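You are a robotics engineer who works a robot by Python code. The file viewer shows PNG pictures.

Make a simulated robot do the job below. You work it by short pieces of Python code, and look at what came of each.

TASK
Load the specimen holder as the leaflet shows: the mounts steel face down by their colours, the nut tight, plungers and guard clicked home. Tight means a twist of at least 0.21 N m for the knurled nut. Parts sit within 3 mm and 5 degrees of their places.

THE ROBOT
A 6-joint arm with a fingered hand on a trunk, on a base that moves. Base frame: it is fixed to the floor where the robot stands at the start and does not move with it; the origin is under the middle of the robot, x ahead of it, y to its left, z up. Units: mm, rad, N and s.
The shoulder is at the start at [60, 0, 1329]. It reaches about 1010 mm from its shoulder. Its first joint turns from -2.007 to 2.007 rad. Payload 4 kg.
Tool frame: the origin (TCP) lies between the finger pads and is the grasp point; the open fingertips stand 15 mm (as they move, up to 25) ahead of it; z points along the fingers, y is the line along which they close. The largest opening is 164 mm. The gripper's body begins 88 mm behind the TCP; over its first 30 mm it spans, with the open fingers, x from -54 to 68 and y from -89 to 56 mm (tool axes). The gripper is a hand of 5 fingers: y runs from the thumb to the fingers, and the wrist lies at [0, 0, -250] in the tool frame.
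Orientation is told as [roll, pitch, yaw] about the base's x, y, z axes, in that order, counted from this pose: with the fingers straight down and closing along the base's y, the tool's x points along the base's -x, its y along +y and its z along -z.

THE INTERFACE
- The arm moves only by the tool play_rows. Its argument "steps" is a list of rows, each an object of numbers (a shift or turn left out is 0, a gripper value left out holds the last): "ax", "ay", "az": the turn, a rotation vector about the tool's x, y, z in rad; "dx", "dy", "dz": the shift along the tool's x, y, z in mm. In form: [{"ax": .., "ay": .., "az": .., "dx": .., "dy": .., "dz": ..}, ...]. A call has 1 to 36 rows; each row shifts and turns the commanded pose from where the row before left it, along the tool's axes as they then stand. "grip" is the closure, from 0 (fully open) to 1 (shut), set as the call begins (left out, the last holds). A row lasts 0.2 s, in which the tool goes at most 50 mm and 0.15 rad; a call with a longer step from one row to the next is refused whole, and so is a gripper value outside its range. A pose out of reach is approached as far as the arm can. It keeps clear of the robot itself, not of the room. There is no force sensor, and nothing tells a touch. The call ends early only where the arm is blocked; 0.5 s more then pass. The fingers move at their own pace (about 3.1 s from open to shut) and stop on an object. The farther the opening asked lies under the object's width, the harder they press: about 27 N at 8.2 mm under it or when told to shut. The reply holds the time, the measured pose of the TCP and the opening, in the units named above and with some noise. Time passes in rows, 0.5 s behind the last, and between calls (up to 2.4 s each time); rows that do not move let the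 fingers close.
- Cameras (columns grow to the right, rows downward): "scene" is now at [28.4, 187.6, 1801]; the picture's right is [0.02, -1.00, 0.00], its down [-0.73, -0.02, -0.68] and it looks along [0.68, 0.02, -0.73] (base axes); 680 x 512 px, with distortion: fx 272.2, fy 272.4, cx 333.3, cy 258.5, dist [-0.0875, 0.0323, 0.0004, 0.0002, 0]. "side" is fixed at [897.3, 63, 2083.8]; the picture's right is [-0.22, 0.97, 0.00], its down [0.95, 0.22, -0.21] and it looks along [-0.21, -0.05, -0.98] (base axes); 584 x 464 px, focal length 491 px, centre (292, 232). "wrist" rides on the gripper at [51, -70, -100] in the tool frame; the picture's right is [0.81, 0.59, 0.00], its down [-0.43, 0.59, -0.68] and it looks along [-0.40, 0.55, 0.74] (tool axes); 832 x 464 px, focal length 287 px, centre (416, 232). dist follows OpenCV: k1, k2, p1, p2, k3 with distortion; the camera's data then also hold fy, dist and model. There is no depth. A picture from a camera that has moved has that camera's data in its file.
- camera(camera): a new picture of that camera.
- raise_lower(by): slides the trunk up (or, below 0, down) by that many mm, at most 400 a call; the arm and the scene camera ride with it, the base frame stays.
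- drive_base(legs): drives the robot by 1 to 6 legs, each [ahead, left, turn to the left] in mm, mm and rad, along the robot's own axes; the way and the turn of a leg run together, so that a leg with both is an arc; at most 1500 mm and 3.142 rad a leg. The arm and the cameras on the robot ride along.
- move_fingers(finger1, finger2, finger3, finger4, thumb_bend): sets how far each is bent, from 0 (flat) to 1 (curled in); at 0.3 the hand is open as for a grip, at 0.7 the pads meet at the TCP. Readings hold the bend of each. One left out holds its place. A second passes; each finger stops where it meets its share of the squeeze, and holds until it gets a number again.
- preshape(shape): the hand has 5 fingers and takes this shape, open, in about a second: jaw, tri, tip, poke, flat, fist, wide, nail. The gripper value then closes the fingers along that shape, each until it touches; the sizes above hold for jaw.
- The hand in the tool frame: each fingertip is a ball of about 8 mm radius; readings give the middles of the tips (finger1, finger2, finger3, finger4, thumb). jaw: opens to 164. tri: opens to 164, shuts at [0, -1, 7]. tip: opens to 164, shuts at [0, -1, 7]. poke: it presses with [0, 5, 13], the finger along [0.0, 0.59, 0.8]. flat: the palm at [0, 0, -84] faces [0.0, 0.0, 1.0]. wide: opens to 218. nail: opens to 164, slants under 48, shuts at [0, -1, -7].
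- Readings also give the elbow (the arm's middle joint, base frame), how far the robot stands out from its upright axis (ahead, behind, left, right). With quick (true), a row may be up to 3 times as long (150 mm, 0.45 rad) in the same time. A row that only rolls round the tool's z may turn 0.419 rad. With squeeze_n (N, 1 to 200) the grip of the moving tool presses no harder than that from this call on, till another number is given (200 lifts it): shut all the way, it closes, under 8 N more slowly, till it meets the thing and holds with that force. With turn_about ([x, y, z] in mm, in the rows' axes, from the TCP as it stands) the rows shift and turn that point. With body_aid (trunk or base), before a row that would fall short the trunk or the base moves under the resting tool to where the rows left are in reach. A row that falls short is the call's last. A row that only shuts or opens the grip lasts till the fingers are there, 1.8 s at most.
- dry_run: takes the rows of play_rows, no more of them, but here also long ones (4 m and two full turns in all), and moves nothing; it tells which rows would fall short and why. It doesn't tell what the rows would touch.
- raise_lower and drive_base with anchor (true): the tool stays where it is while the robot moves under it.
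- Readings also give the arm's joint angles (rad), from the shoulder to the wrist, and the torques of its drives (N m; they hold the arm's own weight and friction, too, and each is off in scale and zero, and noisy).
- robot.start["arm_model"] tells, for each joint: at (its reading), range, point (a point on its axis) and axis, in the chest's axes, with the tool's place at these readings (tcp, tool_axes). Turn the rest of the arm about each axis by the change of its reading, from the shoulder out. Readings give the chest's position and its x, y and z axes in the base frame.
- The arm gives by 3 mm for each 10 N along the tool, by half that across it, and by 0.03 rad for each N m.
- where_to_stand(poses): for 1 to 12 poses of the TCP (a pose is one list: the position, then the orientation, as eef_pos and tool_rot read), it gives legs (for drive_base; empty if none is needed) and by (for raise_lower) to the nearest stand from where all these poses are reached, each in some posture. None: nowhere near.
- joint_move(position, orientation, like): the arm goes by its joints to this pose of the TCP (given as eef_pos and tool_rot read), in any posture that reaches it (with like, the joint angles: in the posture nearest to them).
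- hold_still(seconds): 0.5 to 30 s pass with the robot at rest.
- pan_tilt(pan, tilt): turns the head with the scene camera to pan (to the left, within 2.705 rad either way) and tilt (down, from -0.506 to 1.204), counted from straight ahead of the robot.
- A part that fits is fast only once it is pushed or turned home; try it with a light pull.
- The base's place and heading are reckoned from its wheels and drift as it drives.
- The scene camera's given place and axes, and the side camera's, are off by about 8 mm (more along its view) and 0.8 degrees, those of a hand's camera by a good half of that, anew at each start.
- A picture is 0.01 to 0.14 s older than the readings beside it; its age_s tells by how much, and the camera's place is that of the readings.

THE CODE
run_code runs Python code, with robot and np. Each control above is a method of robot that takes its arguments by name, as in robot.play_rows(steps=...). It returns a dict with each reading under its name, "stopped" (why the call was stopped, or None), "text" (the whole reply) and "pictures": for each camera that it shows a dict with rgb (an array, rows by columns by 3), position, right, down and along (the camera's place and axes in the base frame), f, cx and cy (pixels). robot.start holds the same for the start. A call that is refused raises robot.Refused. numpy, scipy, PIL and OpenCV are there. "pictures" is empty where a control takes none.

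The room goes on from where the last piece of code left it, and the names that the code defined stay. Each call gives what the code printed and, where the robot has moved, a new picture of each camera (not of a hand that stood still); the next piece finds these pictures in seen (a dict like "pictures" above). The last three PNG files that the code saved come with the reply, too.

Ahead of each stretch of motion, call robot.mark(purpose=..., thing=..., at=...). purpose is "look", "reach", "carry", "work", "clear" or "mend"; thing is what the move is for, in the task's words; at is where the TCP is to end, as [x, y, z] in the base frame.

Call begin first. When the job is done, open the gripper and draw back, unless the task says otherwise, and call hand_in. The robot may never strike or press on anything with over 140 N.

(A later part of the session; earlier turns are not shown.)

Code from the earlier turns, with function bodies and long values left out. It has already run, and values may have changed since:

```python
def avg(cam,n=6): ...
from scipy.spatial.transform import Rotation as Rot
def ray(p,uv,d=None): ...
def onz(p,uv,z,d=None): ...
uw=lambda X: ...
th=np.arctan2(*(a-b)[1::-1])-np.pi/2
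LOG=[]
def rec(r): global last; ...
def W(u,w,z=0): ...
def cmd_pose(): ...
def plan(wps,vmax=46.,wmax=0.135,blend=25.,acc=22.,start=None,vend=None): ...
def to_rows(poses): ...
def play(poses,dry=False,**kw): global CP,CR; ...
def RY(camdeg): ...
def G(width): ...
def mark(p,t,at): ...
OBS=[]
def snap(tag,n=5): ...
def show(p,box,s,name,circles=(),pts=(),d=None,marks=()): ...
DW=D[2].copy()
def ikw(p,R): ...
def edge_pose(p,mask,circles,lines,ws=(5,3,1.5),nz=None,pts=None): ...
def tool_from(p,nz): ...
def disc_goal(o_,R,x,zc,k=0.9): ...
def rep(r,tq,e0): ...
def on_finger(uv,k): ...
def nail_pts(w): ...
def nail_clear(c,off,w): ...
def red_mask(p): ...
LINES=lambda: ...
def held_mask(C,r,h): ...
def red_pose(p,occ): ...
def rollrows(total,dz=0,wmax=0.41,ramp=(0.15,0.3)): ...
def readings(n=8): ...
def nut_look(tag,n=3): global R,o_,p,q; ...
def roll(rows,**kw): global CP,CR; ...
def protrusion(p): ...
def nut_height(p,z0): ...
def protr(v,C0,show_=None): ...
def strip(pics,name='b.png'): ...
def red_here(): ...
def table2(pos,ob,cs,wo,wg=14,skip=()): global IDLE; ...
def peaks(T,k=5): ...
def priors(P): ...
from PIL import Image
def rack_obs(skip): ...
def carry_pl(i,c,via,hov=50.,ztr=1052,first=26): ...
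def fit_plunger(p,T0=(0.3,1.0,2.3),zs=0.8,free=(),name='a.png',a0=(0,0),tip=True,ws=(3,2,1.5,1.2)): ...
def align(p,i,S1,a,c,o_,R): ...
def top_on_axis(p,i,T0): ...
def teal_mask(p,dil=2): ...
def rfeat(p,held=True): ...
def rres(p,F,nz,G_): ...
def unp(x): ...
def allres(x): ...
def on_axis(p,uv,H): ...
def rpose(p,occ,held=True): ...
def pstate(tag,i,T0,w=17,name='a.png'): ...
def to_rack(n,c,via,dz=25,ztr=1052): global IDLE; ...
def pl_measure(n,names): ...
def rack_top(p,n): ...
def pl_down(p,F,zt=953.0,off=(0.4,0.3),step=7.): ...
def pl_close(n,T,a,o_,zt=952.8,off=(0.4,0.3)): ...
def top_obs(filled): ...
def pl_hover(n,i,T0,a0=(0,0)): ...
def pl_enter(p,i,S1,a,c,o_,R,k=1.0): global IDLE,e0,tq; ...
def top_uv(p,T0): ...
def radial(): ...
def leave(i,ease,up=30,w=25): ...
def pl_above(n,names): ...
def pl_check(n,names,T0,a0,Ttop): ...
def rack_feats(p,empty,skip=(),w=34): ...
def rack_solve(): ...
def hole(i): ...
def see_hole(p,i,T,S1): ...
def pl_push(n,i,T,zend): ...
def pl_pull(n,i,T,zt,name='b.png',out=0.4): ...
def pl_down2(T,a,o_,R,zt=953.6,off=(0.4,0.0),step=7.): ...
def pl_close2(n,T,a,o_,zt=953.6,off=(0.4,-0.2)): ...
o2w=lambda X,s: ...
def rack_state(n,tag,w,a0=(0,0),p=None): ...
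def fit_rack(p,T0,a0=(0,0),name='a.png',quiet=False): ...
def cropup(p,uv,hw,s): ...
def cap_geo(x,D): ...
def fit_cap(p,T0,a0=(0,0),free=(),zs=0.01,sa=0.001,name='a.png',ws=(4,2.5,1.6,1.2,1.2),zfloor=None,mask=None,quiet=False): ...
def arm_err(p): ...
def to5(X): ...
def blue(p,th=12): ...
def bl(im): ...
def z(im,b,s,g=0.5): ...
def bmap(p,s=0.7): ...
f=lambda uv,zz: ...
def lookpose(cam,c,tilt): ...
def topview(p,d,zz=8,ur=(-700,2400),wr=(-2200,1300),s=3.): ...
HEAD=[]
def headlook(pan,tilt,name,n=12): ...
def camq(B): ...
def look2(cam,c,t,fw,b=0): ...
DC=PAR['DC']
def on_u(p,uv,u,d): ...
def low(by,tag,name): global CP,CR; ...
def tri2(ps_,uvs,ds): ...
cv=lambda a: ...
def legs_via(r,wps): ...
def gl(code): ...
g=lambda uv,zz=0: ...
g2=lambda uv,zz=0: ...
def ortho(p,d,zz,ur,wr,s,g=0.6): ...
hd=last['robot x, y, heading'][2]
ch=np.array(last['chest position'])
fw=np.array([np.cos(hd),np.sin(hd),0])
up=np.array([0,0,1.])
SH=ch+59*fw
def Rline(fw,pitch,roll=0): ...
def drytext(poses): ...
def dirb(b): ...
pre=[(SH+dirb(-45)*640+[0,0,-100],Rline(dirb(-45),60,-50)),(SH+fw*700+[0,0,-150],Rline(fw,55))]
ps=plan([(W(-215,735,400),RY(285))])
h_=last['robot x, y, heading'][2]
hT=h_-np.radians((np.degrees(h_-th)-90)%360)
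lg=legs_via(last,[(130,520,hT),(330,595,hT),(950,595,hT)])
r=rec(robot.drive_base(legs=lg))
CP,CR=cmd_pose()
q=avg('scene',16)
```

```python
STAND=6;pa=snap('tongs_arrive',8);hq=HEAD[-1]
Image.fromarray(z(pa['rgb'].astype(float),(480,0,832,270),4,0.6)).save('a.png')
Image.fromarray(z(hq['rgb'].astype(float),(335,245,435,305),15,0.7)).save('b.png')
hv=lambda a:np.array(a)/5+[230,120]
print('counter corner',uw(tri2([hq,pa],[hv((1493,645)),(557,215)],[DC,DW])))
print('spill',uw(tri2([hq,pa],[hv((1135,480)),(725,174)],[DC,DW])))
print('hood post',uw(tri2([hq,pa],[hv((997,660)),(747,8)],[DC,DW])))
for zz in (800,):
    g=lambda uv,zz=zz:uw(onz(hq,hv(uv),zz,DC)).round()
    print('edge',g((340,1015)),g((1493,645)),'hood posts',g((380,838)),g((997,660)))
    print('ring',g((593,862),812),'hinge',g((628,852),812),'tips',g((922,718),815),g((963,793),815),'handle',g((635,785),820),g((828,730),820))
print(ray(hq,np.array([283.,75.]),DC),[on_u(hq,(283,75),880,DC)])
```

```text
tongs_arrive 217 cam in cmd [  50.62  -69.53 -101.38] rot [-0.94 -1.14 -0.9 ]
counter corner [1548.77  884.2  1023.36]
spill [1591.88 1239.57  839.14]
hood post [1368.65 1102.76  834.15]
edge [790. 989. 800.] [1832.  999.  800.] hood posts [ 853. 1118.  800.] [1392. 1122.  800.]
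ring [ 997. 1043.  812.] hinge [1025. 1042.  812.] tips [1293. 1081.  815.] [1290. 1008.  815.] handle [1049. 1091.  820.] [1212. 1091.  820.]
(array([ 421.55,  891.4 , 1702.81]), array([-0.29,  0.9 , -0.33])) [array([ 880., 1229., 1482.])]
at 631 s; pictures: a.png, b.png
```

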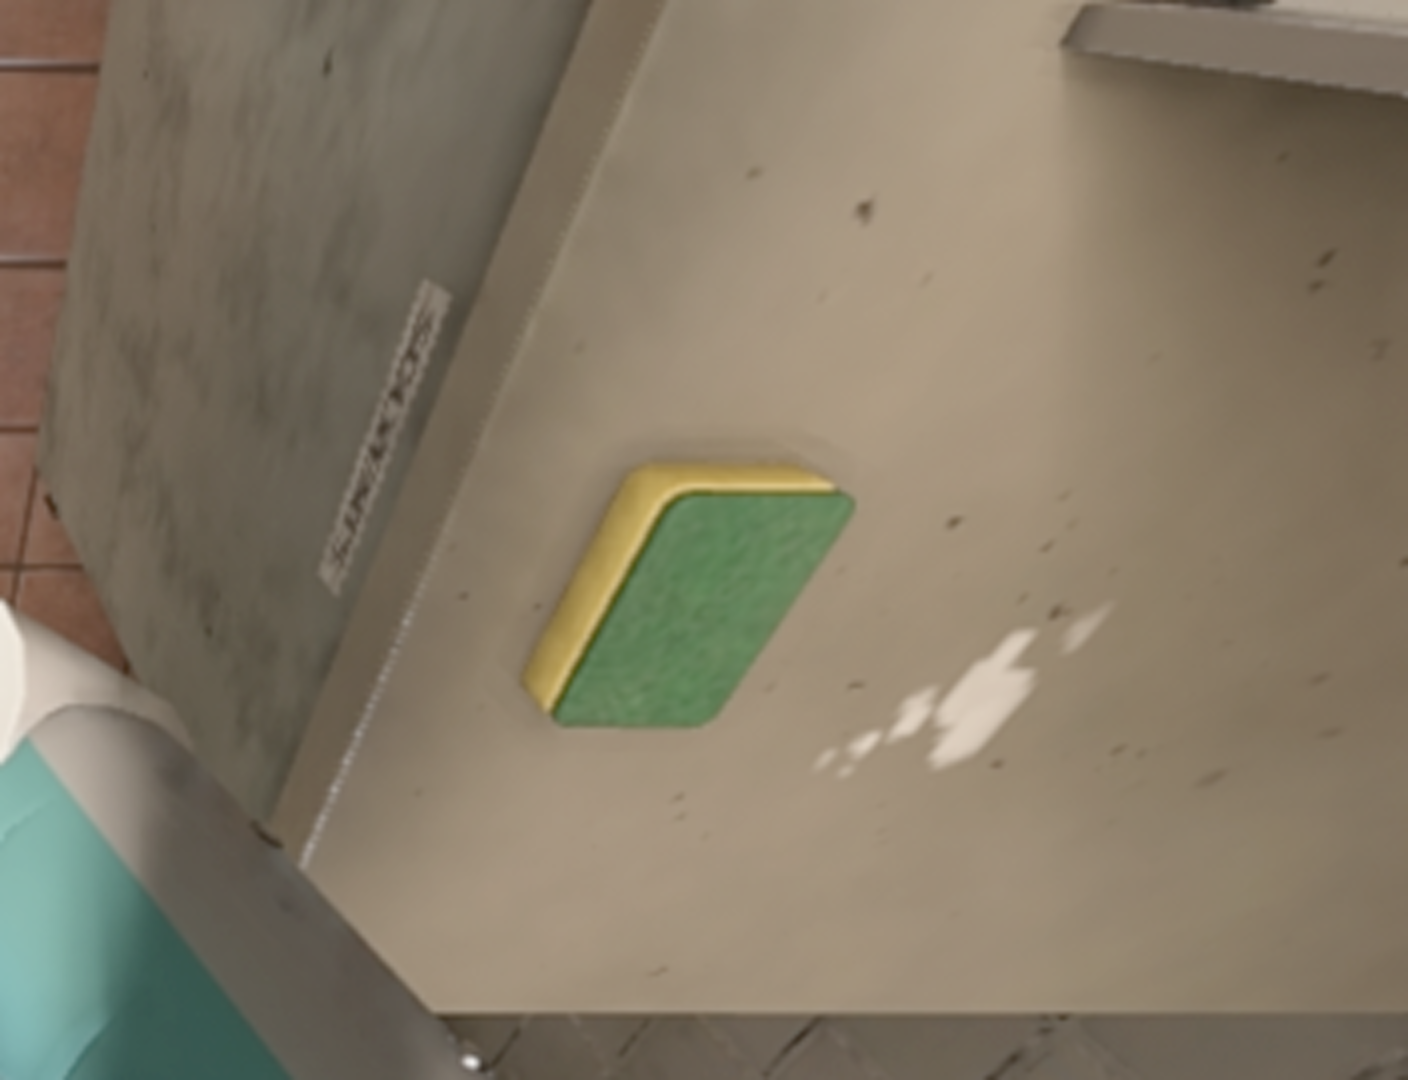

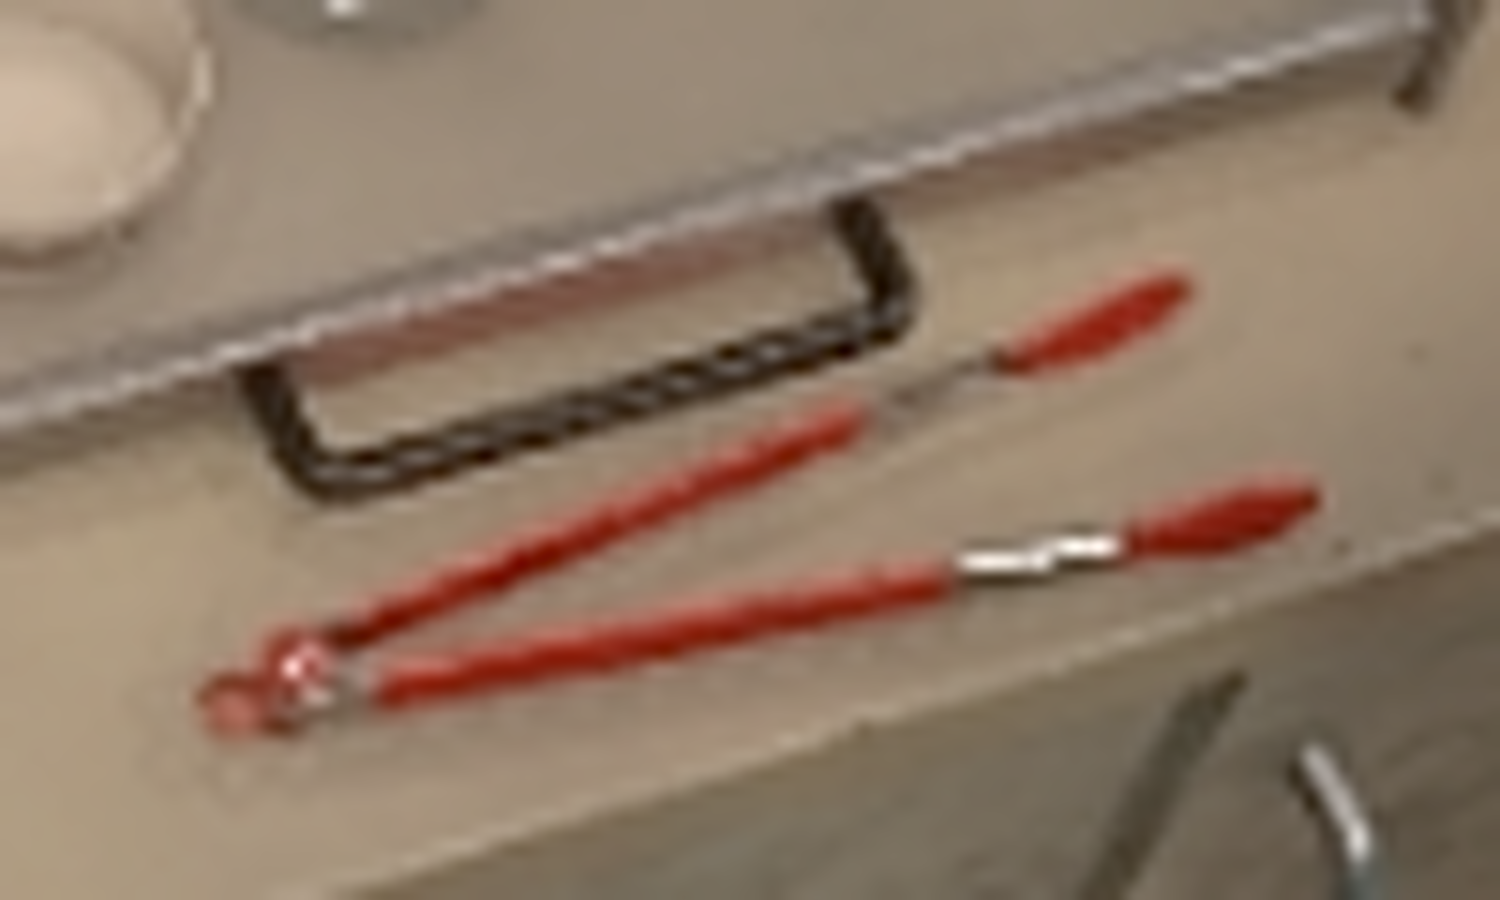

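```python
print([ (l.get('shape'),l['grip_width'],l['fingertips']) for l in LOG if l.get('shape') in('nail','tip')][:6])
chest=np.array(last['chest position']);CA=np.array(last['chest axes']).T
T=(W(1060,1000,985),RY(234));print(ikw(*T))
ps=plan([(W(1250,930,1080),RY(210),100),T]);play(ps,dry=True)
```

```text
[('nail', 157.6, [[109.1, -35.7, -8.7], [51.7, 71.6, 7.0], [-52.0, 72.6, 6.9], [-104.5, -33.8, -4.1], [-0.2, -88.6, 7.1]]), ('nail', 40.1, [[111.3, -36.1, -9.0], [15.9, 21.9, -7.8], [-15.7, 23.2, -8.2], [-113.1, -36.8, -10.7], [-0.6, -27.5, -7.9]]), ('nail', 40.1, [[111.3, -36.1, -9.0], [15.9, 21.9, -7.8], [-15.7, 23.2, -8.2], [-113.1, -36.8, -10.7], [-0.6, -27.5, -7.9]]), ('nail', 40.2, [[111.3, -36.1, -9.0], [15.9, 21.9, -7.8], [-15.7, 23.2, -8.2], [-113.1, -36.8, -10.7], [-0.6, -27.5, -7.9]]), ('nail', 27.0, [[111.3, -36.1, -9.0], [13.2, 19.0, -7.0], [-9.8, 12.3, -7.5], [-113.1, -36.8, -10.7], [0.6, -23.3, -6.9]]), ('nail', 25.3, [[100.1, -32.3, 0.0], [12.8, 18.2, -7.2], [-8.6, 12.9, -8.1], [-96.3, -31.8, 1.1], [0.3, -21.8, -6.4]])]
(array([ 0.29,  0.32,  0.  ,  2.31, -0.  ,  0.51, -0.31]), np.float64(3.38227297616326e-13))
13 every row is in reach
at 631 s; pictures: scene, wrist, side
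```

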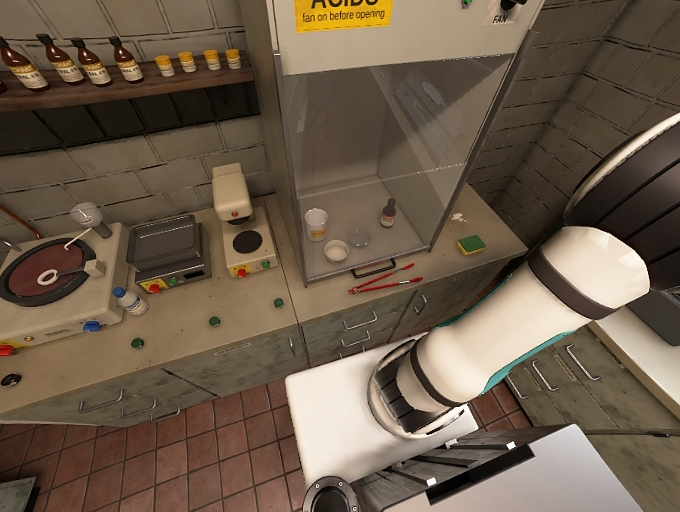

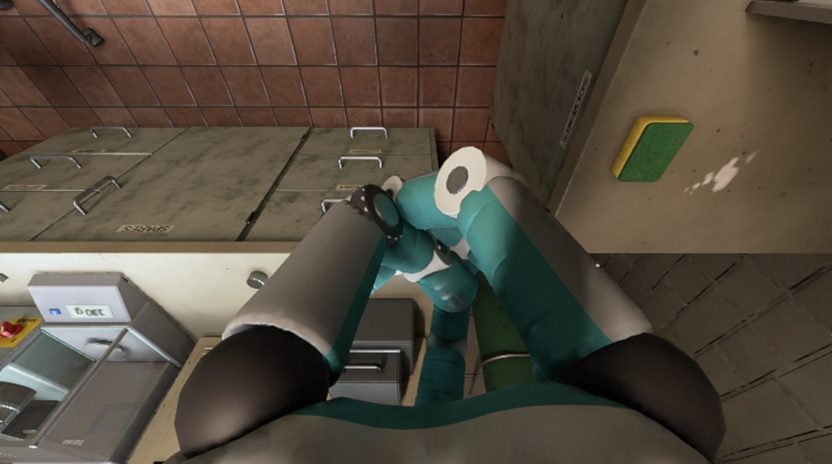

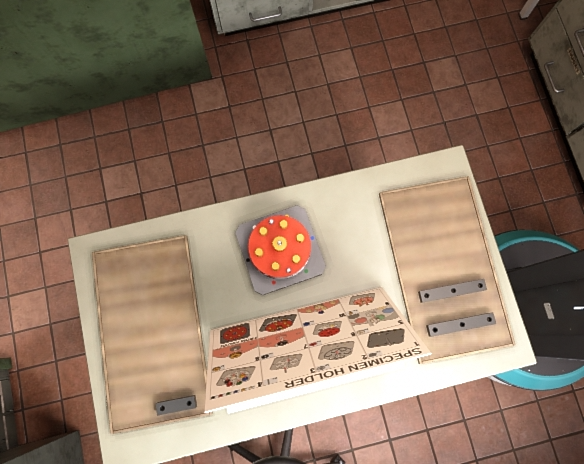

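```python
mark('mend','tongs, to fetch the guard',W(1040,1025,845))
r=rec(robot.preshape(shape='tri'))
r=play(plan([(W(1200,950,1030),RY(218))]),grip=G(95));pa=snap('tongs_way',8)
r=play(plan([(W(1030,995,960),RY(234))]));pb=snap('tongs_above',8)
Image.fromarray(z(pa['rgb'].astype(float),(0,0,832,464),2,0.7)).save('a.png')
Image.fromarray(z(pb['rgb'].astype(float),(0,0,832,464),2,0.7)).save('b.png')
```

```text
t 634.9 cmd [ 641.22 1389.72 1030.  ] err [-2.42 -0.82  1.1 ] rot err mrad [-1.78 -1.36 -5.83] w 94.5
tongs_way 218 cam in cmd [  53.7  -69.6 -101.7] rot [ 1.05 -2.06  5.76]
t 636.6 cmd [ 469.23 1353.05  960.  ] err [-0.83  0.45 -1.8 ] rot err mrad [-5.35 -2.71 -1.08] w 94.5
tongs_above 219 cam in cmd [  52.33  -68.92 -100.8 ] rot [ 5.02 -1.58  3.49]
at 637 s; pictures: scene, wrist, side, a.png, b.png
```

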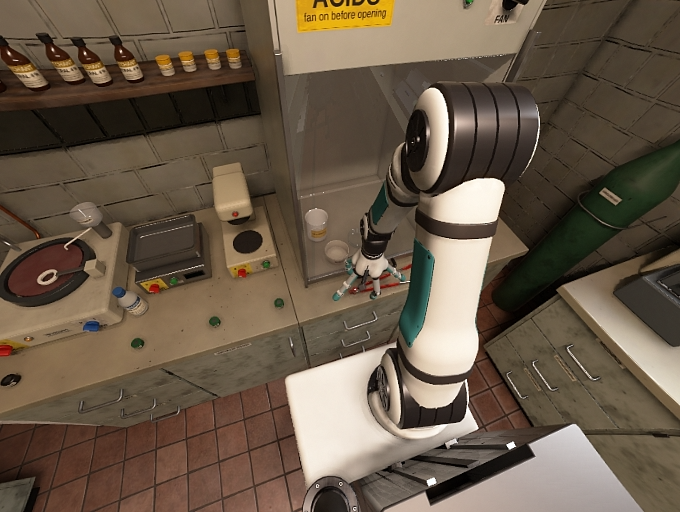

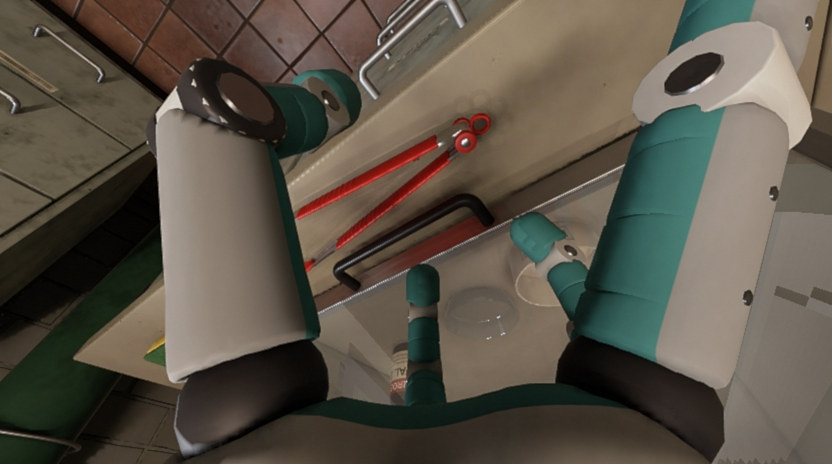

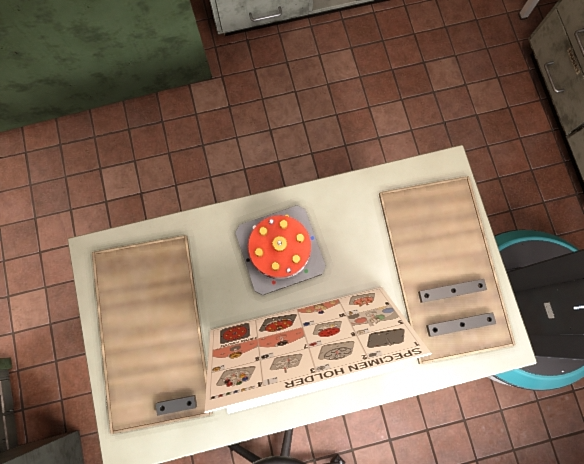

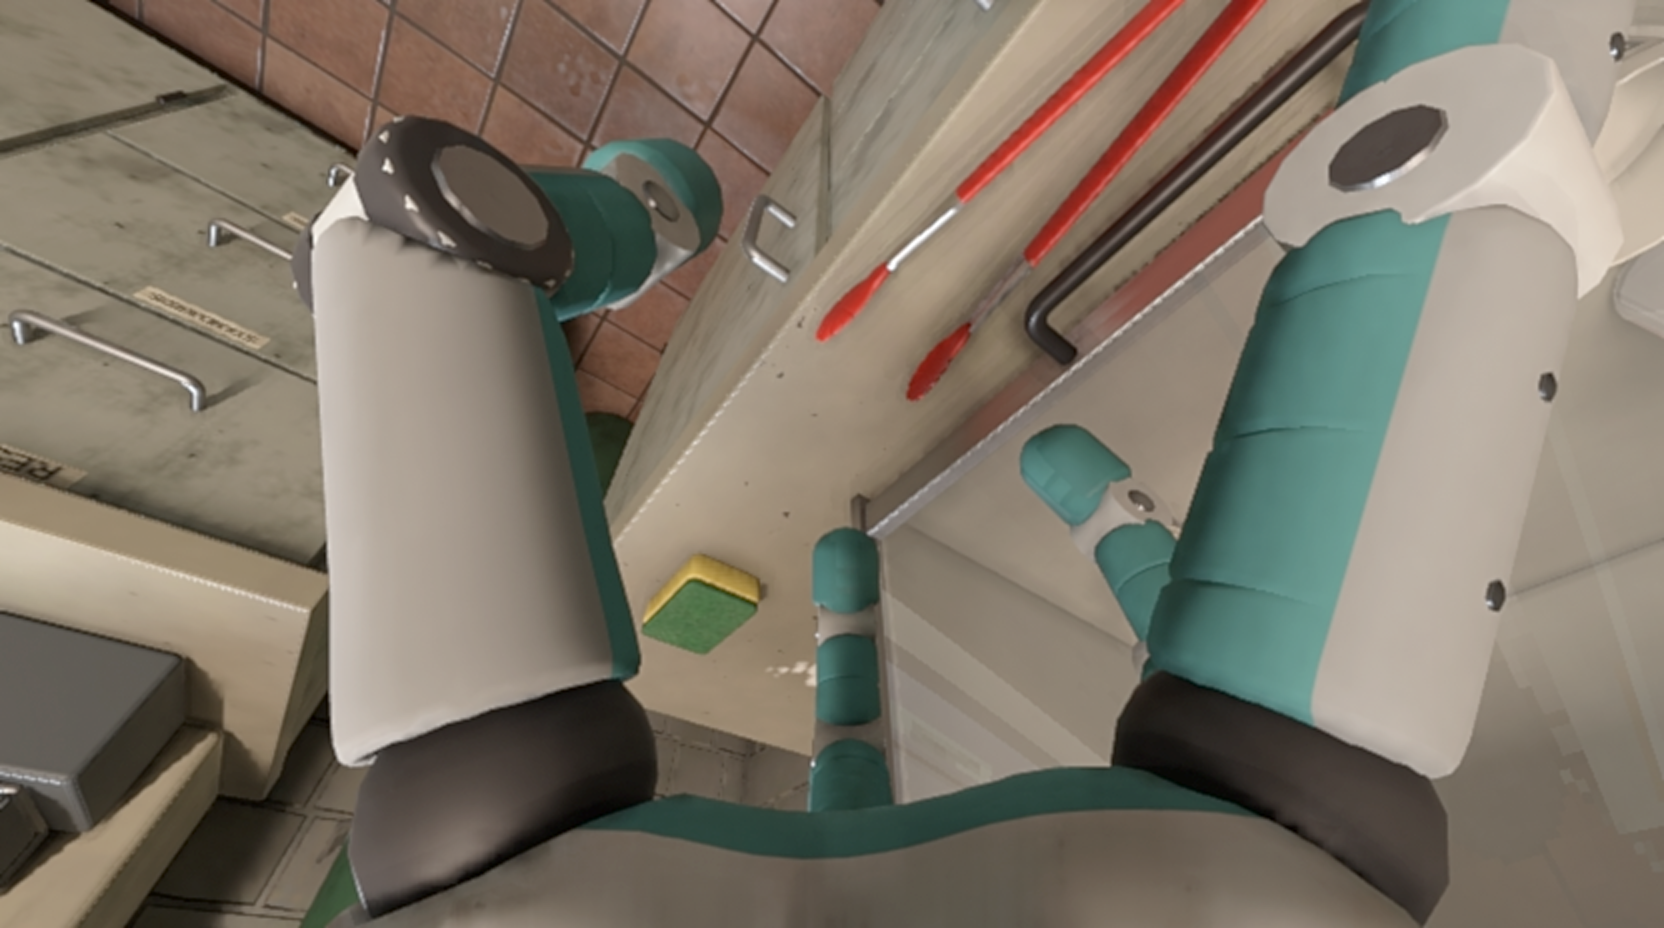

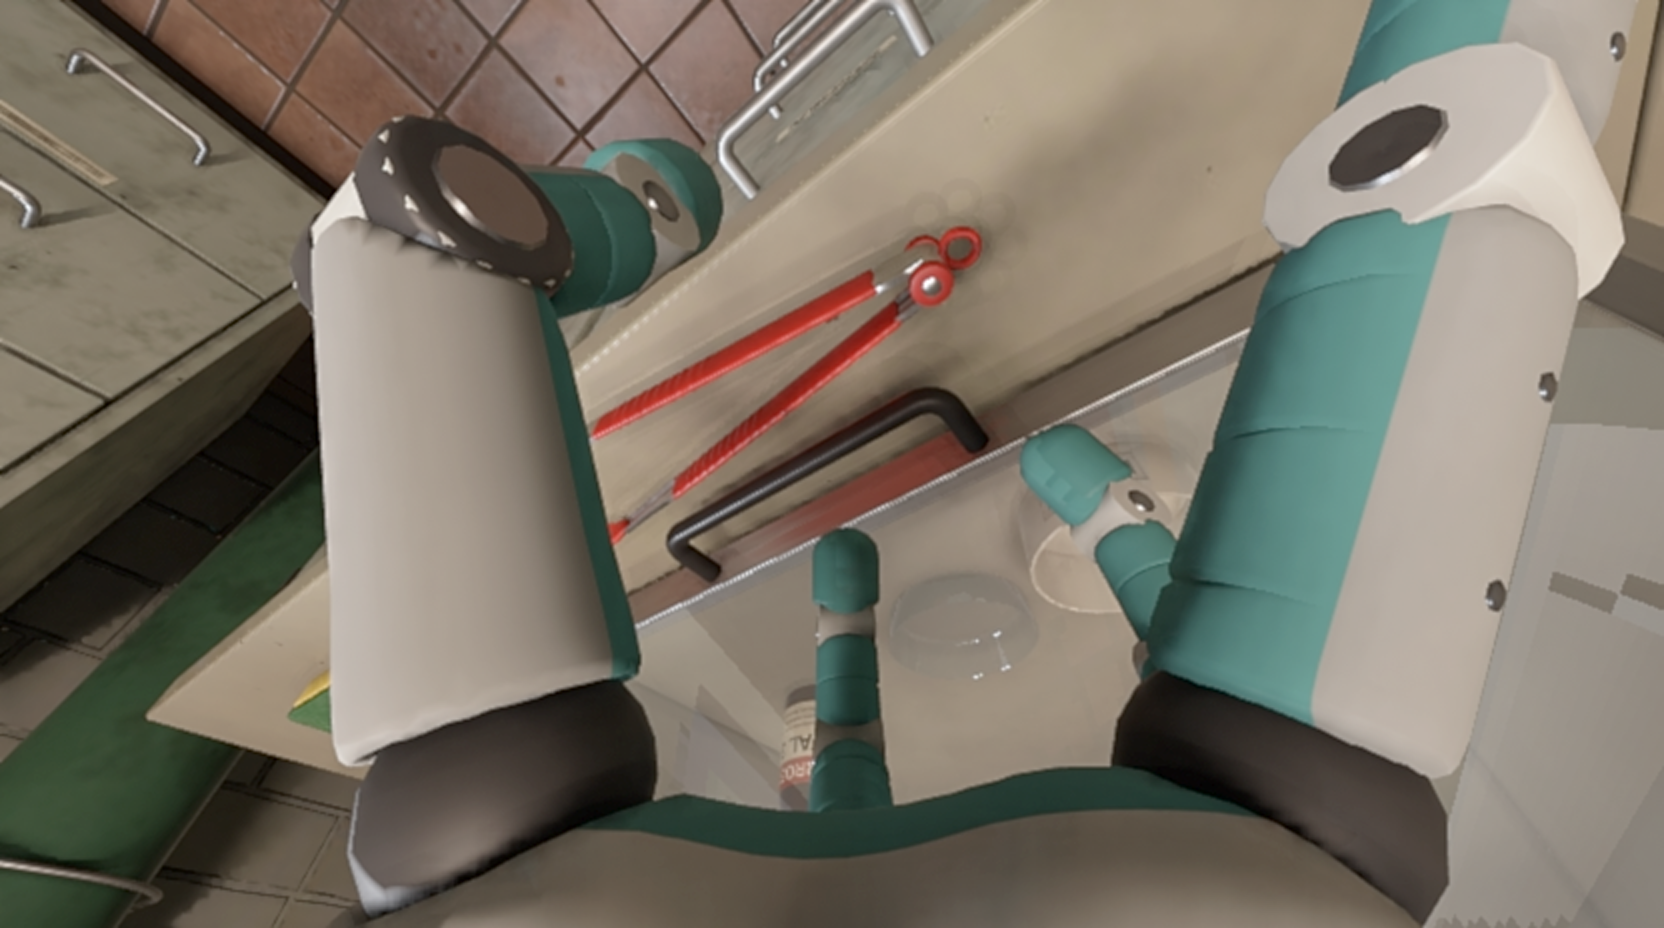

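```python
pa,pb=OBS[218],OBS[219]
Image.fromarray(z(pb['rgb'].astype(float),(405,95,505,185),15,0.7)).save('a.png')
Image.fromarray(z(pa['rgb'].astype(float),(395,85,555,215),10,0.7)).save('b.png')
Image.fromarray(z(pb['rgb'].astype(float),(290,190,390,300),12,0.7)).save('c.png')
h=lambda a:np.array(a)/2
for nm,a,b in [('inner grip end',(1030,262),(677,493)),('outer grip end',(959,198),(593,436)),('inner spoon start',(969,325),(627,523)),('handle corner',(1033,318),(677,540)),('handle root',(1070,357),(713,575))]:
    print(nm,uw(tri2([pa,pb],[h(a),h(b)],[DW,DW])))
print('stain',uw(tri2([OBS[217],pa],[(480+865/4,210/4),h((786,514))],[DW,DW])),'post',uw(tri2([OBS[217],pa],[(480+1062/4,42/4),h((860,495))],[DW,DW])))
```

```text
inner grip end [1169.38 1046.8   857.39]
outer grip end [1169.1   995.99  861.42]
inner spoon start [1212.79 1050.17  853.13]
handle corner [1186.2  1065.56  867.44]
handle root [1188.19 1095.69  871.61]
stain [1413.   1067.58  839.03] post [1371.13 1106.44  828.4 ]
at 637 s; pictures: a.png, b.png, c.png
```

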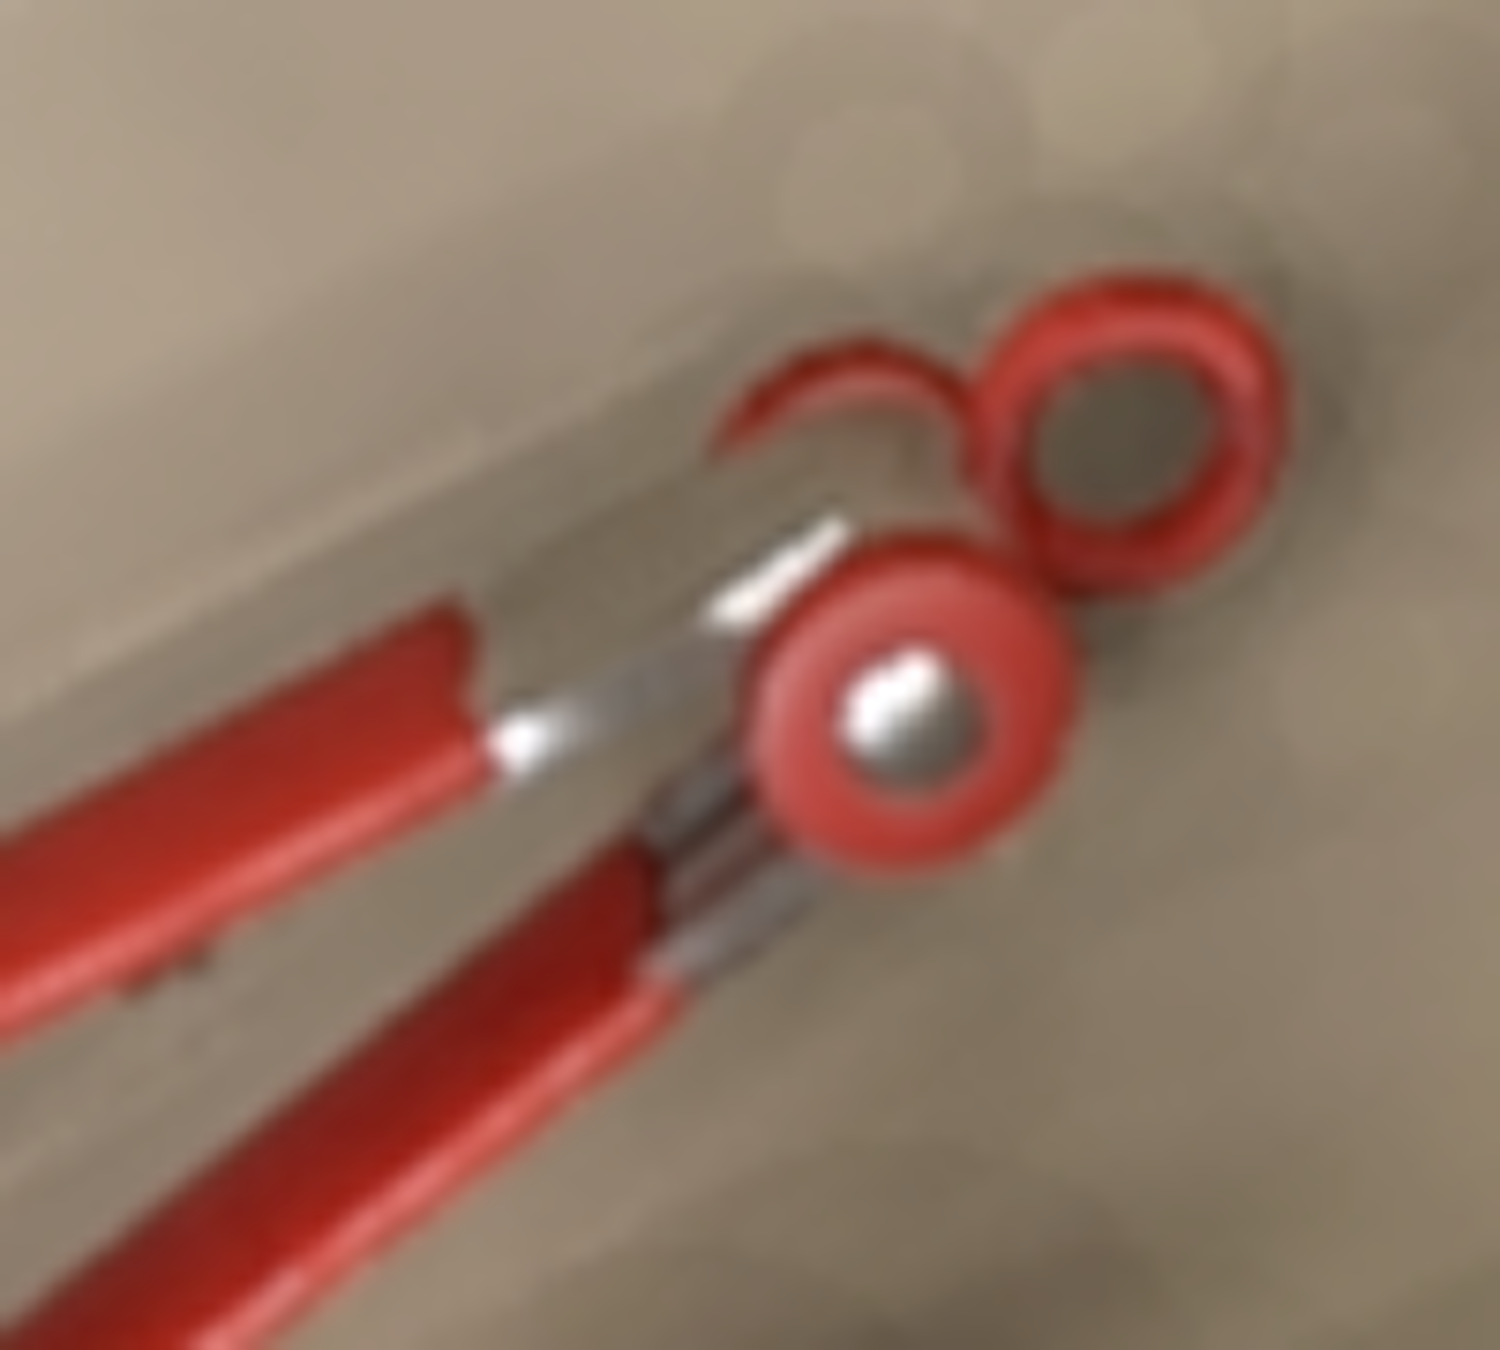

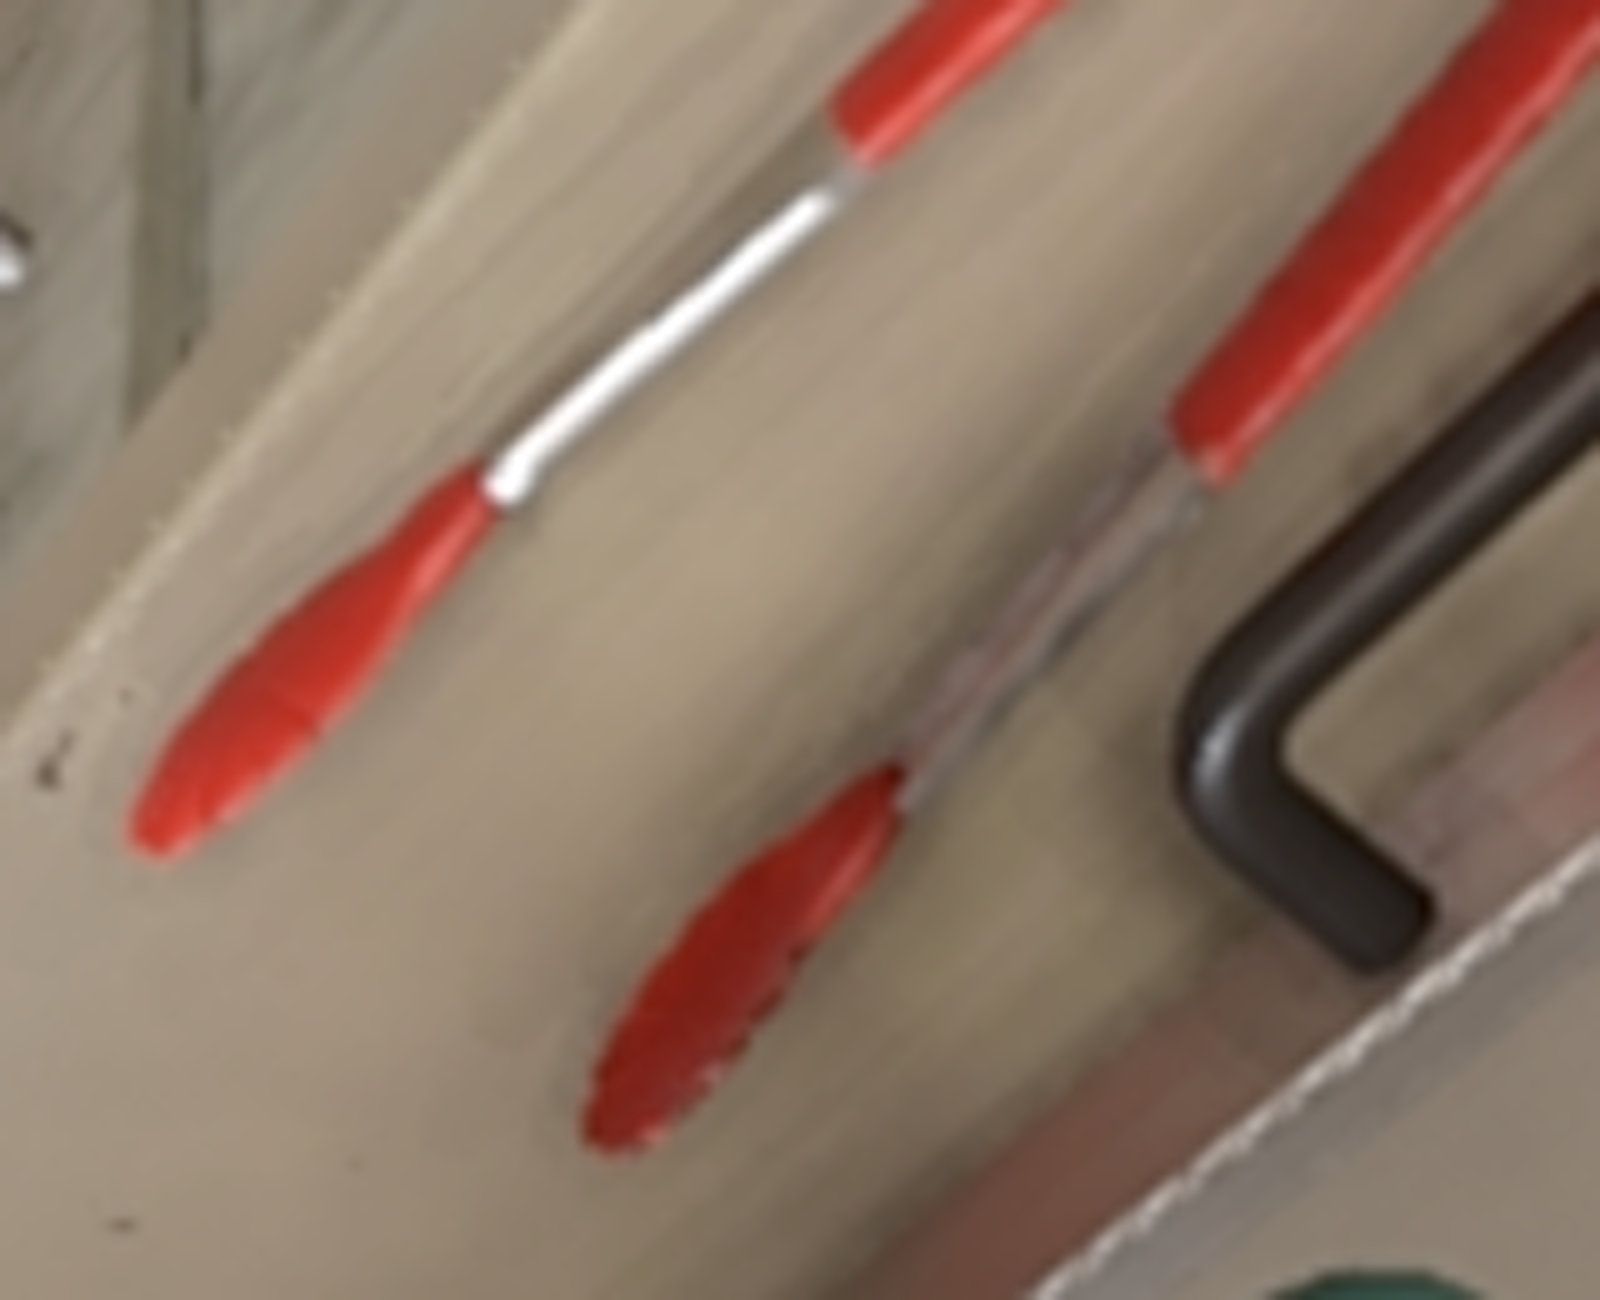

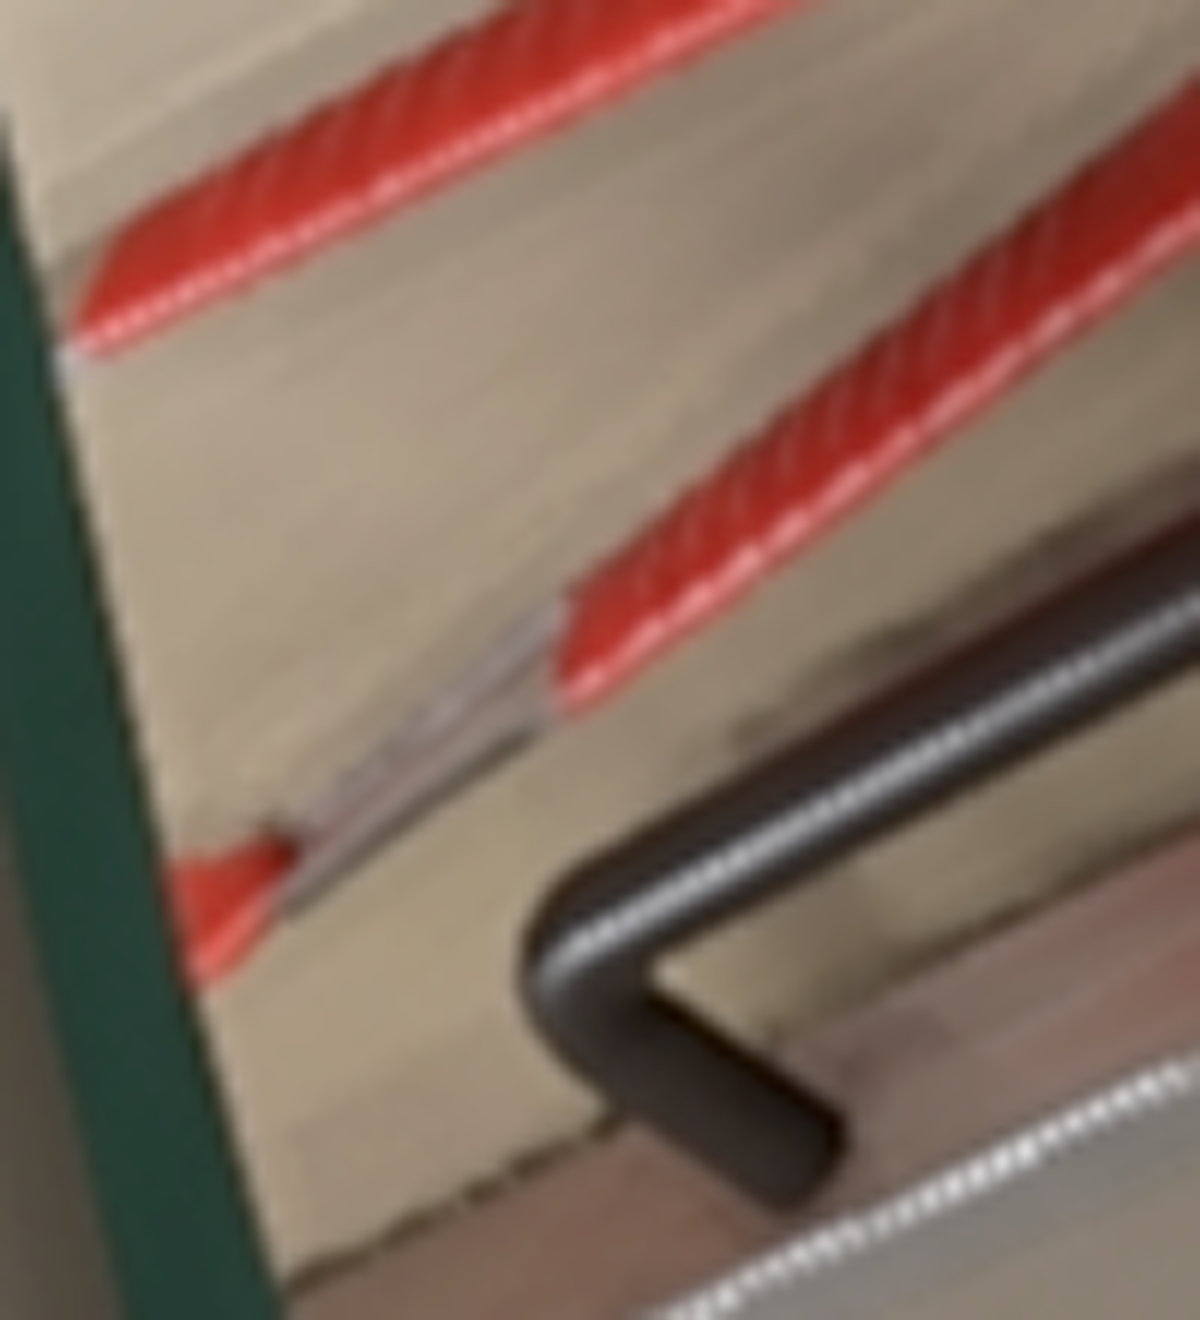

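```python
A_=lambda a:np.array(a)/15+[405,95];B_=lambda a:np.array(a)/10+[395,85];C_=lambda a:np.array(a)/12+[290,190];H_=lambda a:np.array(a)/15+[335,245]
for nm,a,b in [('inner grip top end',B_((1216,480)),C_((565,712))),('inner grip low end',B_((1168,415)),C_((570,597))),('outer grip top end',B_((868,162)),C_((85,348))),('inner spoon start top',B_((897,812)),C_((278,915))),('handle root',B_((1400,940)),C_((815,1175)))]:
    print(nm,uw(tri2([pa,pb],[a,b],[DW,DW])))
print('with head: pivot top',uw(tri2([pb,hq],[A_((912,718)),H_((297,663))],[DW,DC])),'ring',uw(tri2([pb,hq],[A_((1128,440)),H_((235,708))],[DW,DC])))
print('tips',uw(tri2([pa,hq],[B_((145,850)),H_((1318,493))],[DW,DC])),uw(tri2([pa,hq],[B_((605,1148)),H_((1190,283))],[DW,DC])))
for ZC in (836,840):
    g=lambda uv,zz:uw(onz(pb,uv,zz,DW)).round(1)
    print('ZC',ZC,'pivot top',[g(A_((912,718)),ZC+h_) for h_ in (22,26)],'low washer edge',g(A_((865,335)),ZC+1),'top washer edge',g(A_((935,535)),ZC+24),'ring',g(A_((1128,440)),ZC+12),'ring end',g(A_((1285,375)),ZC+12))
    print('  grip starts',g(A_((490,765)),ZC+21),g(A_((455,597)),ZC+3),g(A_((665,990)),ZC+21),g(A_((630,835)),ZC+3))
    print('  tips',uw(onz(pa,B_((145,850)),ZC+14,DW)),uw(onz(pa,B_((605,1148)),ZC+14,DW)))
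    print('  handle',g(h((930,398)),ZC+30),g(h((975,442)),ZC+30),'edge',g(h((745,222)),ZC),g(h((1040,0)),ZC),'sash foot',g(h((1270,262)),ZC))
```

```text
inner grip top end [1169.08 1046.34  862.42]
inner grip low end [1169.18 1043.76  850.74]
outer grip top end [1168.97  997.65  862.48]
inner spoon start top [1214.72 1052.17  856.94]
handle root [1188.9  1097.95  870.06]
with head: pivot top [1009.22 1021.88  865.3 ] ring [ 995.61 1023.86  847.83]
tips [1264.77  988.54  862.95] [1263.05 1053.06  864.84]
ZC 836 pivot top [array([1010.2, 1025.8,  858. ]), array([1009.7, 1023.9,  862. ])] low washer edge [1004.6 1016.4  837. ] top washer edge [1004.4 1017.4  860. ] ring [ 995.5 1024.3  848. ] ring end [ 987.8 1025.9  848. ]
  grip starts [1028.8 1015.9  857. ] [1029.1 1014.7  839. ] [1028.3 1031.9  857. ] [1028.8 1031.9  839. ]
  tips [1271.21  992.86  850.  ] [1270.16 1061.67  850.  ]
  handle [1034.3 1064.9  866. ] [1030.2 1097.9  866. ] edge [1058.1  971.6  836. ] [940.6 975.4 836. ] sash foot [ 898.5 1108.2  836. ]
ZC 840 pivot top [array([1009.7, 1023.9,  862. ]), array([1009.1, 1021.9,  866. ])] low washer edge [1004.2 1014.8  841. ] top washer edge [1004.  1015.6  864. ] ring [ 995.3 1022.4  852. ] ring end [ 987.7 1024.1  852. ]
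  grip starts [1027.9 1014.2  861. ] [1028.2 1013.1  843. ] [1027.4 1029.8  861. ] [1028. 1030.  843.]
  tips [1269.26  991.5   854.  ] [1268.23 1059.33  854.  ]
  handle [1033.3 1062.1  870. ] [1029.2 1094.3  870. ] edge [1056.7  970.8  840. ] [941.3 974.6 840. ] sash foot [ 900. 1105.  840.]
at 637 s; pictures: none, as the robot has not moved
```

```python
ZC=840.
TONG0=dict(pivot=W(1009.3,1022,ZC+12),tips=[W(1269,991.5,ZC+14),W(1268,1059.3,ZC+14)],stand=6)
T1=W(1195,995.5,860)
mark('mend','tongs, to fetch the guard',T1)
ps=plan([(W(1150,994,935),RY(229),40),(T1+[0,0,24],RY(227))]);r=play(ps,grip=G(26))
pc_=snap('tongs_arm_above',8);print(r['fingertips'])
show(pc_,(300,70,600,300),5,'a.png',marks=[T1-[0,0,1],W(1169,997.6,862.4),W(1169,1046.3,862.4),W(1214.7,1052.2,857)])
```

```text
t 638.3 cmd [ 616.2  1428.06  884.  ] err [-2.    0.84 -2.4 ] rot err mrad [-0.6  -1.28  0.09] w 29.1
tongs_arm_above 220 cam in cmd [ 50.53 -69.81 -98.9 ] rot [ 1.19 -4.54 -1.51]
[[112.6, -36.7, -10.9], [12.3, 15.5, 5.0], [-11.0, 15.9, 4.5], [-110.6, -36.2, -8.4], [0.0, -17.6, 4.3]]
at 638 s; pictures: scene, wrist, side, a.png
```

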